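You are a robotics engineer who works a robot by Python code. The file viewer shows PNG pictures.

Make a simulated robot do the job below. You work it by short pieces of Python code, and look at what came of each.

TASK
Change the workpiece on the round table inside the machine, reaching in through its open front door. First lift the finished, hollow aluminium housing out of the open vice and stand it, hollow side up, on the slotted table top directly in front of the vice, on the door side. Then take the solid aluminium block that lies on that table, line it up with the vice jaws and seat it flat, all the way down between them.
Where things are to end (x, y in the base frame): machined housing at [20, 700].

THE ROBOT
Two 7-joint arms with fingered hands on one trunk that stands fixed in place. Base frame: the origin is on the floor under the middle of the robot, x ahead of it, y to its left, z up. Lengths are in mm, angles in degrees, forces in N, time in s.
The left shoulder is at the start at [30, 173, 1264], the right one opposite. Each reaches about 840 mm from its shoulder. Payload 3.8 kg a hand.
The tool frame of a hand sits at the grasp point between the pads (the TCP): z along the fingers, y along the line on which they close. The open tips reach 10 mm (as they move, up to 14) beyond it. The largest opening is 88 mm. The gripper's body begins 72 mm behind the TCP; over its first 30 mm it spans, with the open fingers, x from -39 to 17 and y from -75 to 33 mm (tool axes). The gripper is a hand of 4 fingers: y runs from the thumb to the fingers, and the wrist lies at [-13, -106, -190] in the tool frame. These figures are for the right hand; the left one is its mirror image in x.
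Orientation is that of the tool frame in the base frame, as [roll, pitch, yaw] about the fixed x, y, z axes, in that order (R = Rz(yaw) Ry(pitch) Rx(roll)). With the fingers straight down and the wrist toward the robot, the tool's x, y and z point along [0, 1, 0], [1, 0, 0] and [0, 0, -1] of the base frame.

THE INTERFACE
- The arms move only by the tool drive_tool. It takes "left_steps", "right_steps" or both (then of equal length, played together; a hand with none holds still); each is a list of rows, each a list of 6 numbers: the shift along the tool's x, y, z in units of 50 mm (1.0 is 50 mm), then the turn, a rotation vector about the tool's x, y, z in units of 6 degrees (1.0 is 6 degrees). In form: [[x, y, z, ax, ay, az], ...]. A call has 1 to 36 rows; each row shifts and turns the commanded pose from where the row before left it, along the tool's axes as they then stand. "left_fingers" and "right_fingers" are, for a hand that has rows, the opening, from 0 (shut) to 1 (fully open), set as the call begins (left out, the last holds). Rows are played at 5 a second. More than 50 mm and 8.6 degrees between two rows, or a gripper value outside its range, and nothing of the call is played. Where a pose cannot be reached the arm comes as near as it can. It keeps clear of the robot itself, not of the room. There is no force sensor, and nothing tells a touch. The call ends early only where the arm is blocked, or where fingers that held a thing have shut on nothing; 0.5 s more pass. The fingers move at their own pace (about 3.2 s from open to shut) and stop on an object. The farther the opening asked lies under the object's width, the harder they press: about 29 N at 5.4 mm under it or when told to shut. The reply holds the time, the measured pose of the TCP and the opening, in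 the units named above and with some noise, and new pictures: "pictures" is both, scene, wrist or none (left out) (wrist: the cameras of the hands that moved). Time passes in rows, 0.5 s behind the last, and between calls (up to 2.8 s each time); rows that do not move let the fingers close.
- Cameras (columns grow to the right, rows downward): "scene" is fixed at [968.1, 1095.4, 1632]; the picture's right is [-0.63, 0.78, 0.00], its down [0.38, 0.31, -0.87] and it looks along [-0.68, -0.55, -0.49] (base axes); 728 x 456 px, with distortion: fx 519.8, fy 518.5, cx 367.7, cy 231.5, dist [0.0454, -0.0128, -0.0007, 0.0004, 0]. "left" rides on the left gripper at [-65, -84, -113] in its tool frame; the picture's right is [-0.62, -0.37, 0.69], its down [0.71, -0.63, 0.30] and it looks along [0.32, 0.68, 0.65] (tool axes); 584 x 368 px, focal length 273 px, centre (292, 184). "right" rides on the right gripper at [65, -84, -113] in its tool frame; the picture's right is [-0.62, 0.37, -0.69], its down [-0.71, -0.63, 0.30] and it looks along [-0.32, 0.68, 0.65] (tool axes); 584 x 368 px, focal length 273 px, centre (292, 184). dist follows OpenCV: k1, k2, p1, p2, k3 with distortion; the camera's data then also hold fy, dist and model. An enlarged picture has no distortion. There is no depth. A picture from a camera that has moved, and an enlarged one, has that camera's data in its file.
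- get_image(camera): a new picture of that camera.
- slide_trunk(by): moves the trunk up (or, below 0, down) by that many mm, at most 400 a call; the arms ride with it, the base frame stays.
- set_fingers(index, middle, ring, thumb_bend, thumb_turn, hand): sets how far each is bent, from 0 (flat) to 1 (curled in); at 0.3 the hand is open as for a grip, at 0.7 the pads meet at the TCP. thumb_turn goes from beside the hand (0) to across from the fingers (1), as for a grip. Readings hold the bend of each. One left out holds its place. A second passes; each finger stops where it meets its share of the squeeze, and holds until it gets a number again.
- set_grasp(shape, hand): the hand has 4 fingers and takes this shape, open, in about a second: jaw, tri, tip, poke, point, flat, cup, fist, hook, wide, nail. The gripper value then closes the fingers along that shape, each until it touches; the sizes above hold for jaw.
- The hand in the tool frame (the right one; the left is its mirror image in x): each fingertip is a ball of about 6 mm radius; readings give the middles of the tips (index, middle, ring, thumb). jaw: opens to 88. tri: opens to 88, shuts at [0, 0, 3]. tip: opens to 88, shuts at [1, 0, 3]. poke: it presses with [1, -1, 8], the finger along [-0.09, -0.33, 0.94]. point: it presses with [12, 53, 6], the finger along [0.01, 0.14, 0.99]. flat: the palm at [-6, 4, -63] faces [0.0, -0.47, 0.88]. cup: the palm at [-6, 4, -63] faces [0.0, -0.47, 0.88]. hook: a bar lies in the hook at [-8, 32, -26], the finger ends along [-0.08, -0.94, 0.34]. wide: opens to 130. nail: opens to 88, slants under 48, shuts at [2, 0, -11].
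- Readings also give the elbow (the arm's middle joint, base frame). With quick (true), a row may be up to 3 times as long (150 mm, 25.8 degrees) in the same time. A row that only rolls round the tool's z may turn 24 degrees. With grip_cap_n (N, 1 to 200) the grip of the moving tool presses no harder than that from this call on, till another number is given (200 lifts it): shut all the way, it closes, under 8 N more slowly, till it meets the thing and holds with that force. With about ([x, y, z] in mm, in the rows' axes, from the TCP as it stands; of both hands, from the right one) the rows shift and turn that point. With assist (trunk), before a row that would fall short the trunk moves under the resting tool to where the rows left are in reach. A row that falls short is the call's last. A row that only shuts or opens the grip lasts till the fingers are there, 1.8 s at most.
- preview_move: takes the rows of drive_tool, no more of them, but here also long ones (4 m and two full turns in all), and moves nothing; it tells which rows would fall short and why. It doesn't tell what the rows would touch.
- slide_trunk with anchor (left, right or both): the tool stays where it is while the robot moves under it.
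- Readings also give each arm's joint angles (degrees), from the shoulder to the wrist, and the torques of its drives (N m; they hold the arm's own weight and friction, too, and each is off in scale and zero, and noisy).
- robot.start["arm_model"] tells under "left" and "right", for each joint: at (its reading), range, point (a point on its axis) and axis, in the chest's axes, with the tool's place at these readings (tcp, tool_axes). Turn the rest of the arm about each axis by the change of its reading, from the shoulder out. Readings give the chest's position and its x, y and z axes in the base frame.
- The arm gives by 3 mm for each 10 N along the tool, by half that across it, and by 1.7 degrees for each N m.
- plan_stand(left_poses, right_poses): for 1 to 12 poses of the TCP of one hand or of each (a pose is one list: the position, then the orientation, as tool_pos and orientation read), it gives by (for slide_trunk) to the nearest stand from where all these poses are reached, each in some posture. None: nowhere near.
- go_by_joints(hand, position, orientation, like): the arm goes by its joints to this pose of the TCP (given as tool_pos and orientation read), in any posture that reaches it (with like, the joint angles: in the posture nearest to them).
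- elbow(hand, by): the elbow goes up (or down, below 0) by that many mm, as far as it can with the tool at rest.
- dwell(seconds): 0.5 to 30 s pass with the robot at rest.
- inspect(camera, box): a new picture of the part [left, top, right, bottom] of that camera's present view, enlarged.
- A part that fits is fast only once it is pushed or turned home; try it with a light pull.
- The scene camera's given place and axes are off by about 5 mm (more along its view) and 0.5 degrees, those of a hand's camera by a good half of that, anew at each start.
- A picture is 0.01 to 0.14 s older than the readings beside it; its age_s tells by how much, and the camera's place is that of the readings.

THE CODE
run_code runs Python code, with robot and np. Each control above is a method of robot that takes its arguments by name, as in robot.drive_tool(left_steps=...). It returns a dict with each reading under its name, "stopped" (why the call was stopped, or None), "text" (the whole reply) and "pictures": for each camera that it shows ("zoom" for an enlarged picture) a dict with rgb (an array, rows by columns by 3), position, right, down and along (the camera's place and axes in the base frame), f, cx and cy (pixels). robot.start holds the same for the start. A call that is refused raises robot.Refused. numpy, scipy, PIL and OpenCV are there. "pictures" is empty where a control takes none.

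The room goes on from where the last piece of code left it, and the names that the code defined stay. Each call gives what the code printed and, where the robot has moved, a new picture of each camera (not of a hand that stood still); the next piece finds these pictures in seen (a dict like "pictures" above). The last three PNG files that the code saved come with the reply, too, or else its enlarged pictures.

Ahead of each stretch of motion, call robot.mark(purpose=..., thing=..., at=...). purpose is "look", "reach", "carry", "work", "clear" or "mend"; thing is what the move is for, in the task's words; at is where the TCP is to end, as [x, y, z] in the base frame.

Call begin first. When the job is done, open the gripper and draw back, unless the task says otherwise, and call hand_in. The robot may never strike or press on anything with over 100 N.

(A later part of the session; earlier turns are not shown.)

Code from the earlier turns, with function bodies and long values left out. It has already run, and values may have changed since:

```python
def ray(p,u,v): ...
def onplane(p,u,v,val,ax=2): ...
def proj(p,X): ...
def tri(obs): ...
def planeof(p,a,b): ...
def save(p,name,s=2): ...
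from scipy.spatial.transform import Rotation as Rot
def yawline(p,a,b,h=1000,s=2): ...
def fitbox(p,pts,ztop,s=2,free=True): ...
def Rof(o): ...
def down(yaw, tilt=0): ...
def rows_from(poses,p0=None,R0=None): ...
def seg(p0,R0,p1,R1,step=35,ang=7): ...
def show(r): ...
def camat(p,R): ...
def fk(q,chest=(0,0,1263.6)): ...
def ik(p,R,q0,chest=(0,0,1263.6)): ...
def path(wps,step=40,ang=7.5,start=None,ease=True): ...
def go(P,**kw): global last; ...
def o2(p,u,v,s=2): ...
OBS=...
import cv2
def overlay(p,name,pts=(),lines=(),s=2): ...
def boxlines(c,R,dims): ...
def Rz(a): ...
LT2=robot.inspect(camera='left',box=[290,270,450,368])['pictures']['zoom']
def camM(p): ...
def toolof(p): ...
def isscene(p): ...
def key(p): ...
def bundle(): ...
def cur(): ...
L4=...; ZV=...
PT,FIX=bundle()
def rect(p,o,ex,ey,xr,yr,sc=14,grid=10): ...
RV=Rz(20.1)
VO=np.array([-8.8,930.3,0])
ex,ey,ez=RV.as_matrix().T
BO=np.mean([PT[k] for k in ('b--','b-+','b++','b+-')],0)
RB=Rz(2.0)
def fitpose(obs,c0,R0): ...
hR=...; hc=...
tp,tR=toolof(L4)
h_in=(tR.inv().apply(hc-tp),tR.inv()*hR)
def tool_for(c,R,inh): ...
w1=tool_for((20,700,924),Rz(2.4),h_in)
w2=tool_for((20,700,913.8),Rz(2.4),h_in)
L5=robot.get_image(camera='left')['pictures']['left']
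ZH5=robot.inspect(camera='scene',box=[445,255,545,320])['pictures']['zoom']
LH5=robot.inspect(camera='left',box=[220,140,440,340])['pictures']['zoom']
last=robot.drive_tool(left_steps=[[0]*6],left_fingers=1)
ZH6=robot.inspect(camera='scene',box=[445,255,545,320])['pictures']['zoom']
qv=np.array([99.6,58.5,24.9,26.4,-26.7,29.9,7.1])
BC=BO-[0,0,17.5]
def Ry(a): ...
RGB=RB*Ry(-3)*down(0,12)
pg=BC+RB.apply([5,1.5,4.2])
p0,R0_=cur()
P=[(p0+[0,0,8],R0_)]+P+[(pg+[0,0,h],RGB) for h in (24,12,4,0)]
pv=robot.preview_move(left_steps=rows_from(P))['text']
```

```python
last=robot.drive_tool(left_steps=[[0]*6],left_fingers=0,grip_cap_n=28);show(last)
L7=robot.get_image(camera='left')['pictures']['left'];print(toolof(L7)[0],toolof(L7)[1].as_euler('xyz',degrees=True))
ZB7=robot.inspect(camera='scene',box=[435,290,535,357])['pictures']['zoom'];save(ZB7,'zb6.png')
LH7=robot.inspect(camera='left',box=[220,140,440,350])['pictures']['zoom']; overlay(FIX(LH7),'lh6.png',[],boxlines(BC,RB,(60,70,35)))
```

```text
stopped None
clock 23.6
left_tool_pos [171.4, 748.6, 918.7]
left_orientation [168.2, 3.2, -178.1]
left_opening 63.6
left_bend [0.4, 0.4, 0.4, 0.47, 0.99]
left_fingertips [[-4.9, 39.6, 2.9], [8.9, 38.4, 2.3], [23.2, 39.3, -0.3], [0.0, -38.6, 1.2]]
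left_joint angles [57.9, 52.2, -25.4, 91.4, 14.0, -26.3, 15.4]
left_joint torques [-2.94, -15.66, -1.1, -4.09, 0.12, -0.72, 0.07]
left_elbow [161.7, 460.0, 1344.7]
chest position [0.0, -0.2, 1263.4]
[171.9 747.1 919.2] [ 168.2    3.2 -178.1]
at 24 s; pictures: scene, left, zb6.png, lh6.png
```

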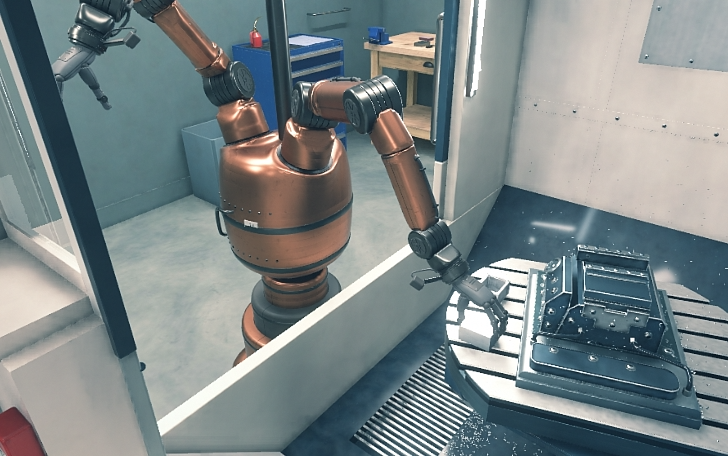

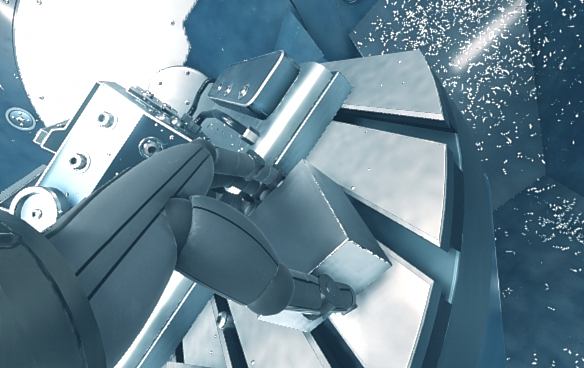

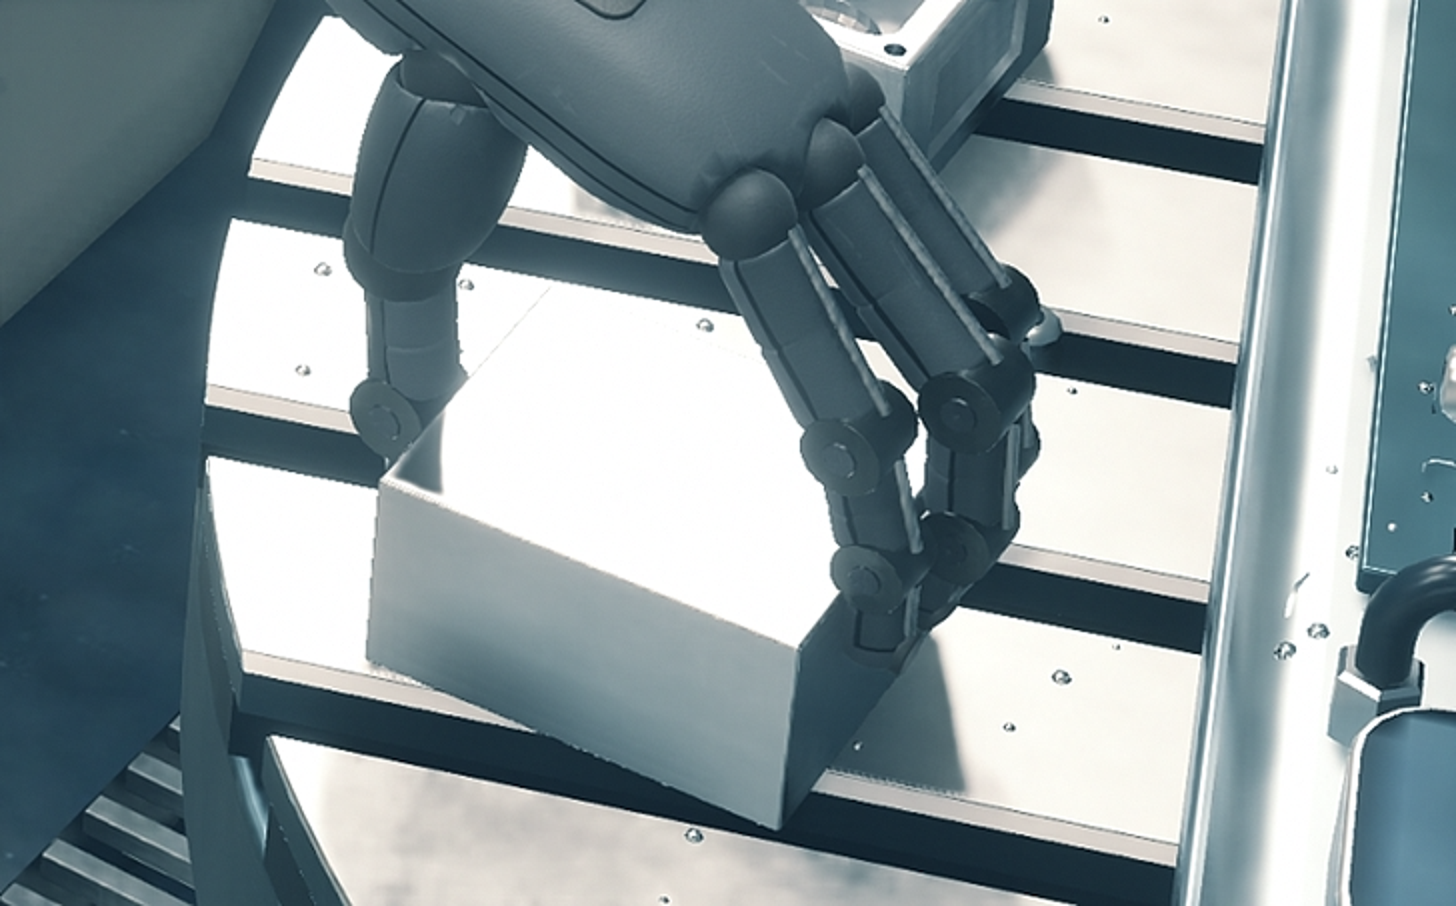

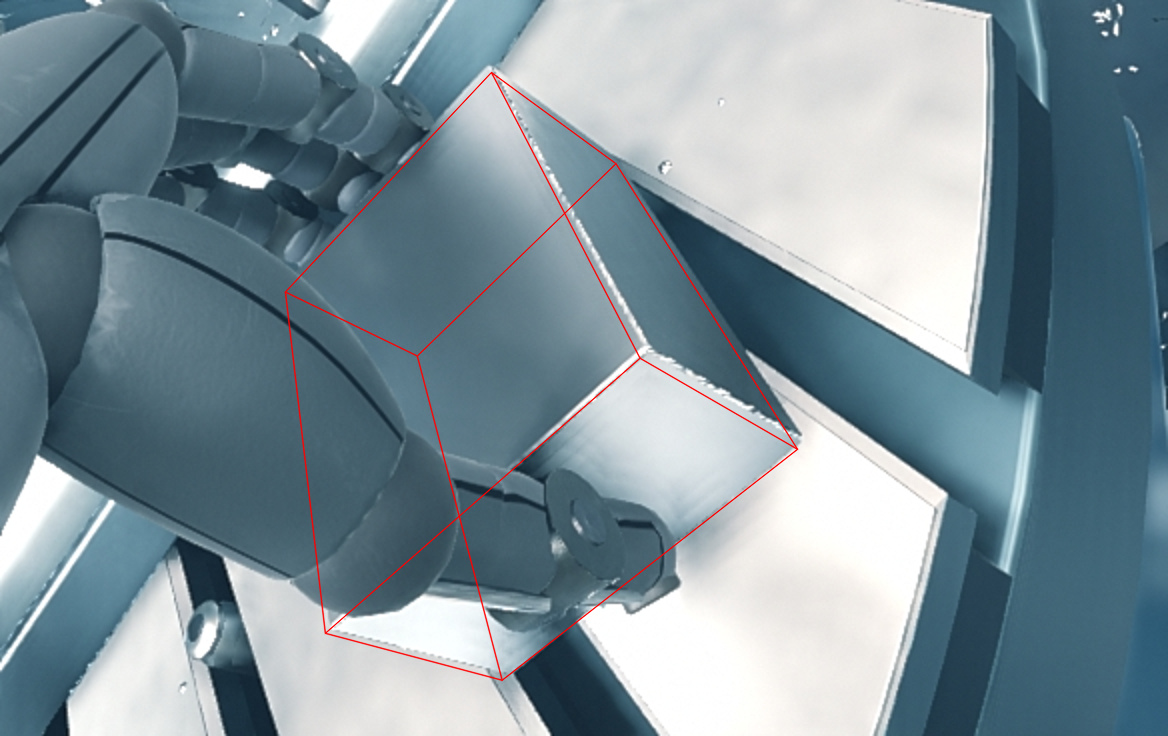

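```python
tp,tR=toolof(L7)
b_in=(tR.inv().apply(BC+[0,0,0.7]-tp),tR.inv()*RB*Rz(0.6))
def vice(xv,yv,z,roll=0,inh=None,yaw=0,pitch=0):
    return tool_for(VO+RV.apply([xv,yv,z]),RV*Rz(yaw)*Ry(roll)*Rot.from_euler('x',pitch,degrees=True),inh or b_in)
wE=vice(0,-9,1104,8)
P=path([(tp+[-1,-1,35],tR),(tp+[-12,2,140],Rz(6)*tR),vice(62,-185,1118,2,yaw=-7),vice(15,-80,1130,5,yaw=-2),vice(1,-20,1120,8),wE],step=32)
print(np.array([RV.inv().apply(a-VO) for a,b in P]))
pv=robot.preview_move(left_steps=rows_from(P+[vice(0,-9,1089.5,8),vice(8,-9,1089.5,8),vice(2,-6,1085,0),vice(2,-2,1061,0)]))['text'];print(len(P),pv)
if pv.startswith('every'):
    robot.mark(purpose='carry',thing='solid aluminium block',at=[float(a) for a in vice(2,-3,1061)[0]])
    go(P)
    L8=robot.get_image(camera='left')['pictures']['left'];print(toolof(L8)[0],toolof(L8)[1].as_euler('xyz',degrees=True),wE[0],wE[1].as_euler('xyz',degrees=True))
    ZB8=robot.inspect(camera='scene',box=[568,222,662,282])['pictures']['zoom'];save(ZB8,'zb8.png')
    LH8=robot.inspect(camera='left',box=[230,140,480,368])['pictures']['zoom']; save(LH8,'lh8.png',3)
```

```text
[[ 106.4 -234.5  929.6]
 [ 105.6 -234.8  951.7]
 [ 104.1 -234.1  981.7]
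 [ 101.9 -232.6 1012.2]
 [  98.8 -230.2 1041.4]
 [  94.2 -226.3 1068.2]
 [  84.3 -213.3 1096.5]
 [  71.6 -194.4 1117.9]
 [  59.5 -173.9 1124.9]
 [  46.6 -148.3 1129.2]
 [  34.1 -119.4 1132. ]
 [  23.1  -90.3 1133.4]
 [  14.4  -61.  1132.4]
 [   7.9  -31.4 1126.9]
 [   5.7  -15.4 1117.4]
 [   5.3  -10.1 1107.2]]
16 every row is in reach
left fingertips at the last pose, as now bent (base frame): [[-10.0, 968.0, 1070.0], [-23.0, 963.0, 1070.0], [-36.0, 958.0, 1072.0], [12.0, 894.0, 1055.0]]
stopped None
clock 27.7
left_tool_pos [-0.1, 921.4, 1108.2]
left_orientation [168.0, -4.8, -160.4]
left_opening 63.6
left_bend [0.4, 0.4, 0.4, 0.47, 0.99]
left_fingertips [[-5.3, 37.6, 2.6], [8.9, 38.4, 2.3], [23.2, 39.3, -0.3], [0.0, -38.6, 1.2]]
left_joint angles [74.0, 59.0, -54.7, 33.8, 31.1, 31.7, 17.1]
left_joint torques [-0.81, -22.25, -3.48, -5.28, -0.1, -1.09, 0.02]
left_elbow [81.8, 490.2, 1306.8]
chest position [0.5, 1.5, 1264.1]
[   1.   921.8 1108.5] [ 167.9   -4.9 -160.4] [  -0.3  922.7 1107.2] [ 168.3   -4.8 -160.6]
at 28 s; pictures: scene, left, zb8.png, lh8.png
```

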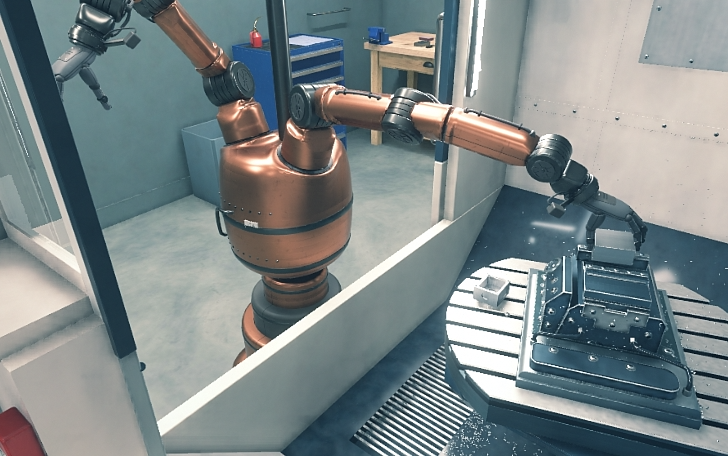

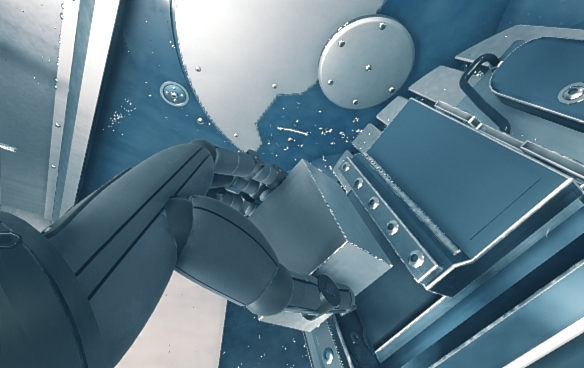

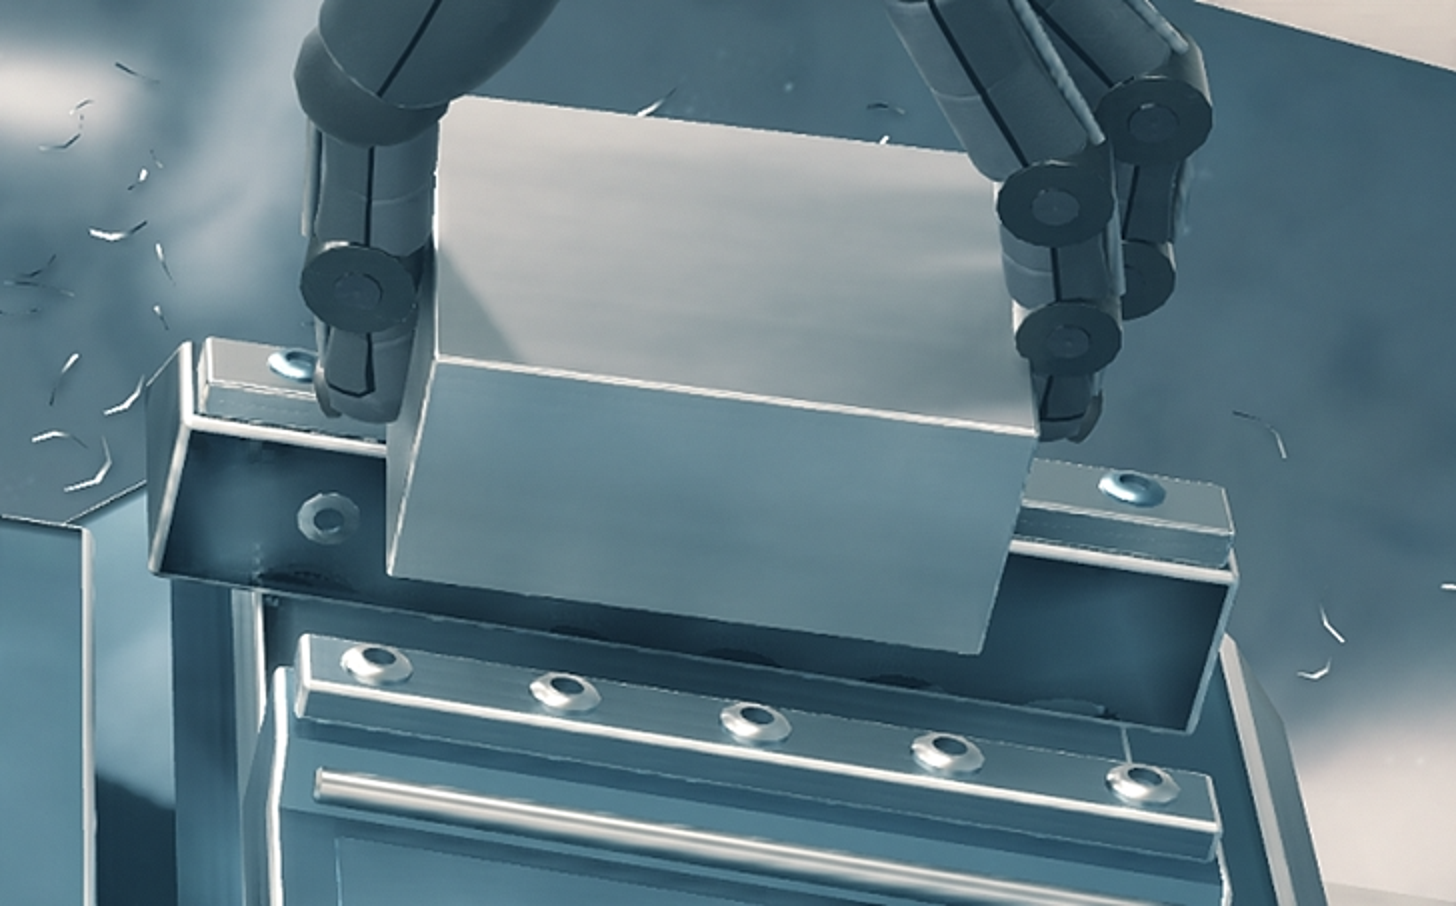

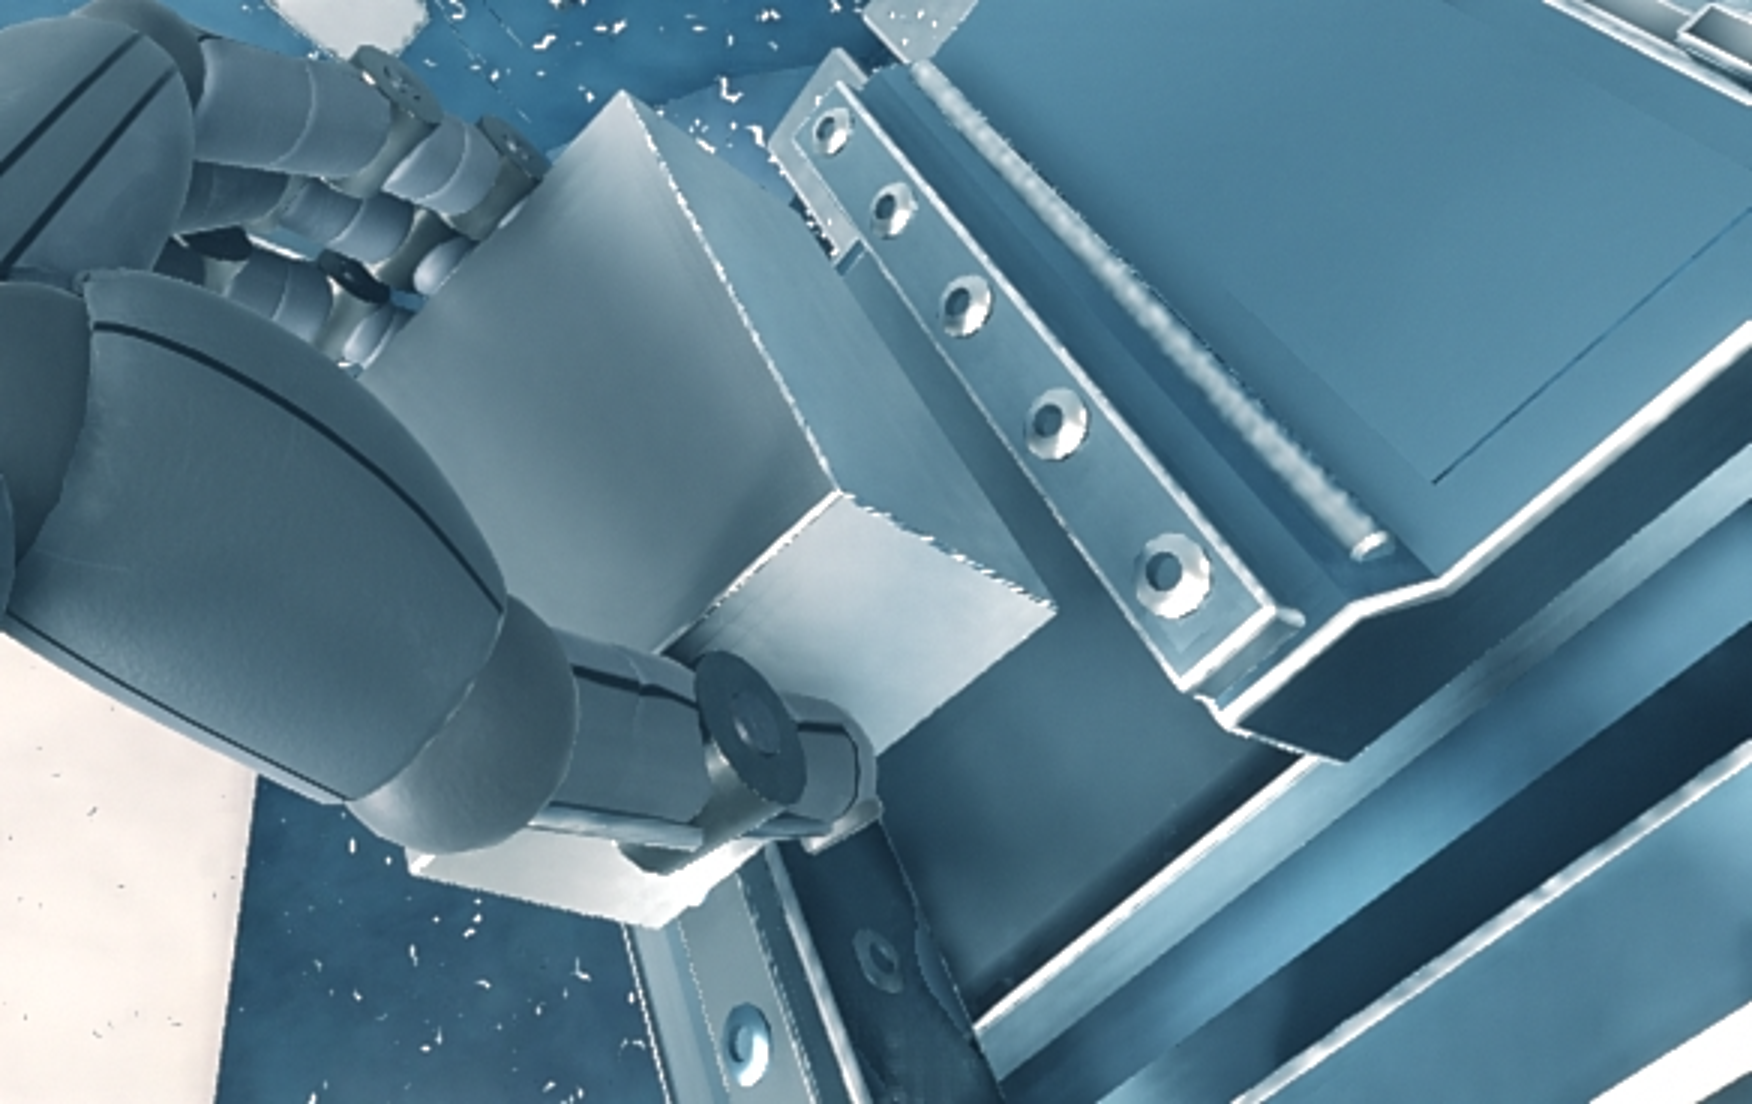

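```python
OBS['nb1']+=[o2(LH8,1163,572,3)];OBS['nb2']+=[o2(LH8,1048,420,3)]
OBS['nb3']=[o2(ZV,758,634),o2(LH8,958,302,3)];OBS['nb4']=[o2(ZV,970,666),o2(LH8,886,207,3)];OBS['nb5']=[o2(ZV,1184,699),o2(LH8,826,128,3)]
OBS['fb1']+=[o2(LH8,739,1046,3)]
OBS['nbar_out']+=[o2(LH8,1273,610,3)];OBS['njaw_top']+=[o2(LH8,1228,722,3)];OBS['njaw_bot']+=[o2(LH8,1346,762,3)]
OBS['fbolt']=[o2(ZV,290,417),o2(LT2,858,651),o2(LH8,879,959,3)]
OBS['c+-']=[o2(ZB8,438,359),o2(LH8,840,491,3)];OBS['c++']=[o2(ZB8,1038,433),o2(LH8,624,92,3)];OBS['cb+-']=[o2(ZB8,390,574),o2(LH8,1055,607,3)]
PT,FIX=bundle()
for k in PT:
    if k[0] in 'nfc' or k.startswith('bed'): print(k,RV.inv().apply(PT[k]-VO),[(proj(FIX(o[0]),PT[k])-o[1:3]).round(1).tolist() for o in OBS[k]])
def C(a,b,c): return (29.7*a,34.7*b,17.2*c)
bc,bR,e=fitpose([(C(1,-1,1),o2(ZB8,438,359)),(C(1,-1,1),o2(LH8,840,491,3)),(C(1,1,1),o2(ZB8,1038,433)),(C(1,1,1),o2(LH8,624,92,3)),(C(1,-1,-1),o2(ZB8,390,574)),(C(1,-1,-1),o2(LH8,1055,607,3)),(C(1,1,-1),o2(ZB8,979,654)),(C(-1,-1,1),o2(LH8,411,872,3)),(C(-1,-1,-1),o2(LH8,657,927,3))],VO+[0,0,1104],RV)
print(RV.inv().apply(bc-VO),(RV.inv()*bR).as_euler('xyz',degrees=True),e)
```

```text
cost 40.41648183883517 160 params [7.47, 4.16, -2.96, -0.48, 0.06, -0.27, -0.53, -1.26, -0.92, -0.23, 0.07, 0.06, 0.04, -0.0, 0.68, -0.01, -0.01, 0.0, 1.12, -0.35, -0.07, -0.01, -0.01, -0.07, 0.16, -0.31, -0.52, 0.04, 0.01, 0.02, -0.83, 0.12, -0.13, 0.01, 0.01, 0.01, -0.24, 0.7, 0.2, 0.0, -0.01, 0.02, -0.03, 0.03, 0.0, 0.02, 0.02, 0.0]
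nb1 [  36.5  -44.  1074.6] [[0.3, -0.2], [0.2, -0.0], [-0.0, 0.5], [0.1, -0.1], [0.1, -0.1]]
nb2 [  36.5  -21.6 1074.6] [[0.1, 0.1], [-0.2, 0.1], [0.2, -0.0], [-0.1, -0.2], [0.1, 0.2]]
fb1 [ -36.5  -52.2 1076.3] [[-0.1, -0.4], [0.0, 0.3], [0.4, -0.5]]
fb2 [ -36.5  -31.4 1076.3] [[0.5, -0.3], [-0.1, 0.1], [0.8, 0.1]]
nbar_in [  30.4  -52.5 1072.3] [[0.3, 0.0], [0.0, 1.5], [0.1, 1.1], [0.3, -0.8], [-0.2, -1.2]]
nbar_out [  42.   -52.4 1072.3] [[0.6, -0.4], [0.4, 0.0], [1.0, -0.3], [-0.4, 0.4], [0.5, 0.6], [-0.4, -0.8]]
fbar_in [ -30.   -63.4 1074.3] [[0.1, -0.6], [0.1, -0.2], [0.4, 0.2]]
fbar_out [ -41.6  -63.3 1074.5] [[-0.3, 0.5], [-0.1, -0.4], [-0.6, 0.3]]
fjaw_top [ -29.4  -64.9 1068. ] [[0.4, -1.0], [0.1, 0.2], [0.8, -0.1]]
fjaw_bot [ -29.3  -65.2 1043.8] [[0.1, -0.1], [-0.1, 0.1], [0.3, -0.1]]
njaw_top [  29.4  -54.5 1065.9] [[-1.1, 0.5], [0.0, -0.7], [0.4, -0.2], [-0.1, 0.2], [-0.4, 0.3], [-0.7, -0.0]]
njaw_bot [  29.2  -54.6 1044.3] [[0.1, -0.0], [0.4, -0.3], [-0.7, -0.2], [0.7, 0.2], [-0.8, 0.3]]
nbar_in2 [  30.2   54.4 1072.5] [[-0.1, 0.2], [-0.2, -0.0]]
fbar_in2 [ -29.4   63.2 1074.9] [[0.0, -0.2], [0.2, 0.0]]
fbar_out2 [ -41.6   63.7 1075. ] [[0.1, -0.4], [0.4, 0.0]]
fjaw_top2 [ -28.4   65.1 1068.4] [[-0.1, 0.2], [-0.2, -0.0]]
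bed1 [ -28.7  -51.6 1042.6] [[-1.5, 2.5], [-0.5, -1.4], [-1.1, 0.5]]
bed2 [ -28.8   57.2 1043.2] [[-0.2, 0.6], [-0.7, -0.0]]
nb3 [  36.6    0.9 1074.5] [[0.2, -0.2], [0.3, 0.1]]
nb4 [  36.6   23.4 1074.6] [[-0.1, 0.1], [-0.1, -0.0]]
nb5 [  36.6   45.9 1074.7] [[-0.1, 0.1], [-0.1, -0.0]]
fbolt [ -28.5  -45.1 1056.7] [[-0.2, 0.1], [-0.6, -0.6], [0.2, 0.7]]
c+- [  32.4  -44.8 1116.6] [[0.2, -0.2], [0.3, 0.1]]
c++ [  33.6   24.  1119.1] [[-0.0, 0.0], [-0.0, -0.0]]
cb+- [  28.   -43.7 1082. ] [[0.3, -0.2], [0.4, 0.2]]
[   1.4   -9.6 1104.4] [ 1.6  7.2 -0.5] [-0.1 -0.2  0.2  0.   0.3  0.3  0.1  0.1 -0.1 -0.5  0.  -0.1  0.1 -0.3
  0.5 -0.  -0.2 -0. ]
at 28 s; pictures: none, as the robot has not moved
```

```python
tp,tR=toolof(L8)
b_in=(tR.inv().apply(bc-tp),tR.inv()*bR)
def bpose(L):
    tp,tR=toolof(L);return tp+tR.apply(b_in[0]),tR*b_in[1]
def vprint(c,R,tag=''): print(tag,RV.inv().apply(c-VO),(RV.inv()*R).as_euler('xyz',degrees=True))
def jawshift(Z):
    a=rect(ZV,VO+[0,0,1073.5],ex,ey,(30,46),(-50,52),8,1000).mean(2).astype(np.float32)
    b=rect(Z,VO+[0,0,1073.5],ex,ey,(22,70),(-53,55),8,1000).mean(2).astype(np.float32)
    m=cv2.matchTemplate(b,a,cv2.TM_CCOEFF_NORMED);i,j=np.unravel_index(m.argmax(),m.shape)
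    a=rect(ZV,VO+[0,0,1075],ex,ey,(-44,-28),(48,68),8,1000).mean(2).astype(np.float32)
    b=rect(Z,VO+[0,0,1075],ex,ey,(-49,-23),(45,71),8,1000).mean(2).astype(np.float32)
    m2=cv2.matchTemplate(b,a,cv2.TM_CCOEFF_NORMED);i2,j2=np.unravel_index(m2.argmax(),m2.shape)
    print('sliding jaw shift',j/8-8,3-i/8,round(float(m.max()),2),'fixed jaw',j2/8-5,3-i2/8,round(float(m2.max()),2))
def look():
    global Lc,Zc,Wc
    Lc=robot.get_image(camera='left')['pictures']['left']
    Zc=robot.inspect(camera='scene',box=[568,225,662,285])['pictures']['zoom']
    Wc=robot.inspect(camera='left',box=[230,140,480,368])['pictures']['zoom']
    c,R=bpose(Lc);vprint(c,R,'block if rigid')
    save(Zc,'zc.png');save(Wc,'wc.png',3);jawshift(Zc)
P=[vice(0.2,-9.3,1099,7.8,pitch=0.5),vice(-0.2,-9,1093.5,8),vice(-0.2,-9,1090.5,8),vice(0,-9,1089.5,8)]
go(P);look()
```

```text
stopped None
clock 29.0
left_tool_pos [-1.0, 923.7, 1092.8]
left_orientation [169.6, -5.6, -160.3]
left_opening 63.6
left_bend [0.4, 0.4, 0.4, 0.47, 0.99]
left_fingertips [[-5.3, 37.6, 2.6], [8.9, 38.4, 2.3], [23.5, 38.7, 0.5], [0.0, -38.6, 1.2]]
left_joint angles [77.1, 62.5, -55.1, 26.5, 30.8, 36.2, 19.7]
left_joint torques [-0.74, -21.72, -3.41, -5.41, -0.19, -1.0, 0.08]
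left_elbow [67.5, 494.8, 1285.2]
chest position [0.6, 1.4, 1264.1]
block if rigid [  -1.8   -8.5 1088.8] [-0.   7.9 -0.4]
sliding jaw shift -0.25 0.0 0.92 fixed jaw -0.25 0.0 0.96
at 29 s; pictures: scene, left, zc.png, wc.png
```

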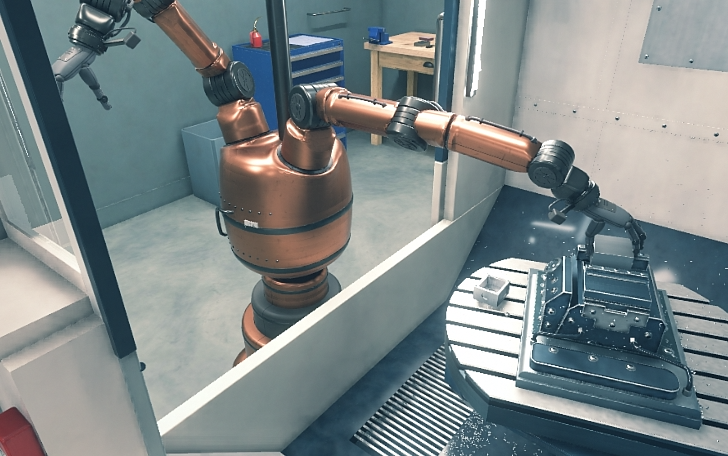

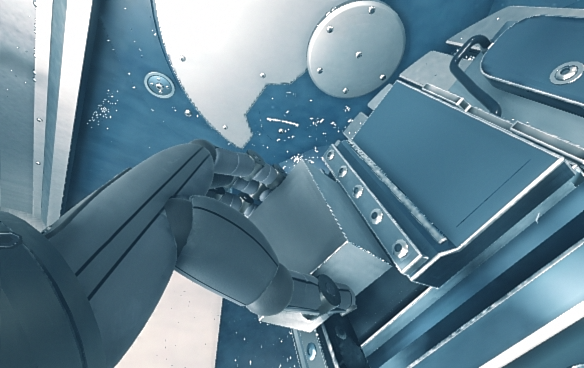

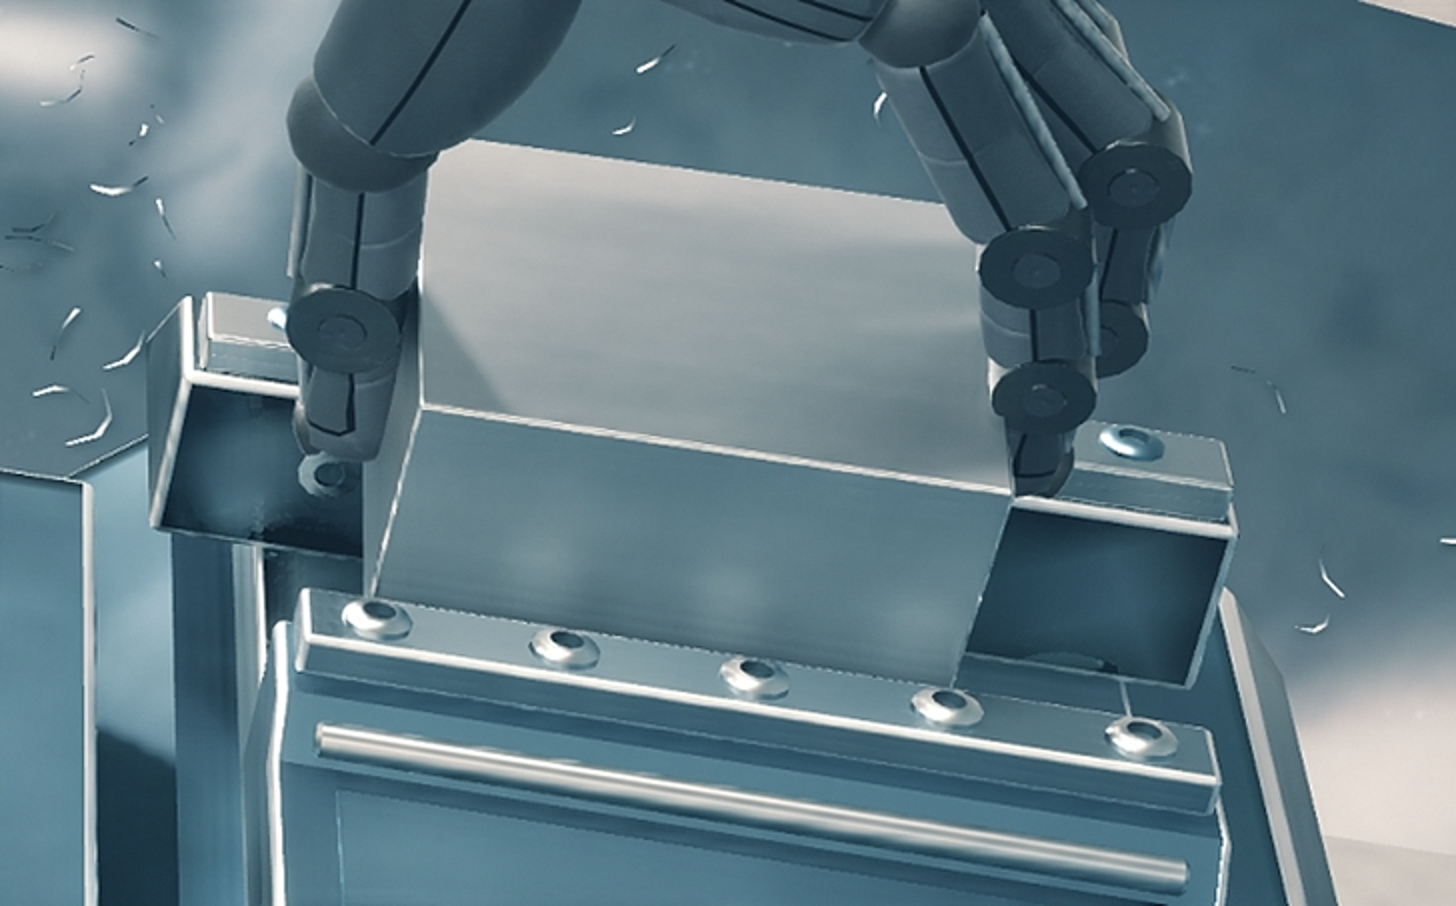

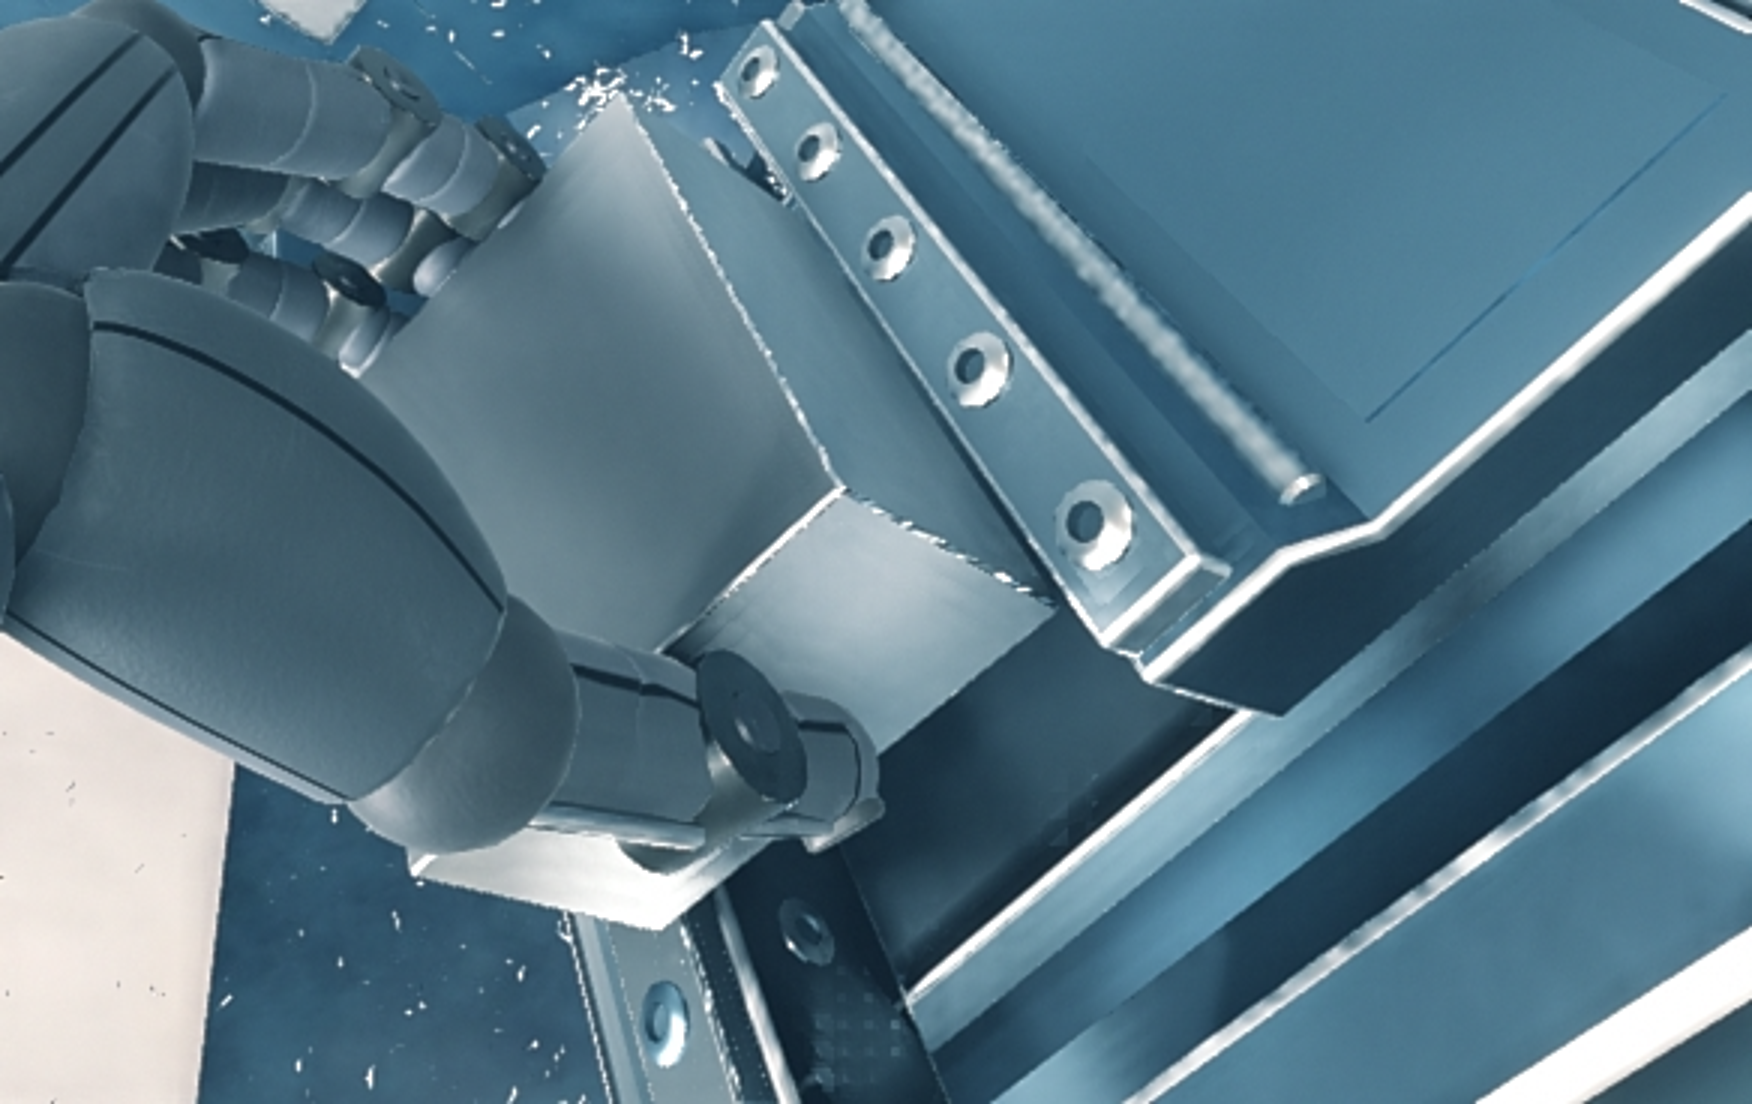

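```python
def rel(dlist,**kw):
    # shifts (vice axes, cumulative) and rolls about the block centre, relative to the commanded pose
    global last
    p0,R0=cur();c0=p0+R0.apply(b_in[0]);P=[]
    for d in dlist:
        dR=RV*Rot.from_rotvec(list(d[3:])+[0]*(6-len(d)) if len(d)>3 else [0,0,0],degrees=True)*RV.inv()
        R=dR*R0;P.append((c0+RV.apply(d[:3])-R.apply(b_in[0]),R))
    last=robot.drive_tool(left_steps=rows_from(P,p0,R0),**kw);show(last)
robot.mark(purpose='work',thing='solid aluminium block',at=[float(a) for a in vice(6.5,-9,1089.3,8)[0]])
rel([(2.2,0,0.3,0,0,0.2),(4,0,0.5,0,0,0.3),(5.5,0,0.5,0,0,0.3),(7,0,0.5,0,0,0.3),(8.5,0,0.5,0,0,0.3)]);look()
```

```text
stopped None
clock 30.3
left_tool_pos [3.0, 925.2, 1094.1]
left_orientation [169.6, -5.9, -159.5]
left_opening 63.6
left_bend [0.41, 0.4, 0.4, 0.47, 1.0]
left_fingertips [[-5.3, 37.6, 2.6], [10.5, 39.1, 2.6], [23.9, 39.9, 0.1], [2.4, -38.9, 2.8]]
left_joint angles [79.8, 65.3, -56.8, 17.9, 29.8, 41.0, 24.5]
left_joint torques [-4.01, -20.93, -1.14, -6.92, 0.63, -1.23, 0.3]
left_elbow [55.7, 495.6, 1273.1]
chest position [-0.3, -0.9, 1263.5]
block if rigid [   4.2   -6.9 1089.1] [-0.   8.2  0.4]
sliding jaw shift -0.25 0.0 0.9 fixed jaw -0.125 0.0 0.95
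at 30 s; pictures: scene, left, zc.png, wc.png
```

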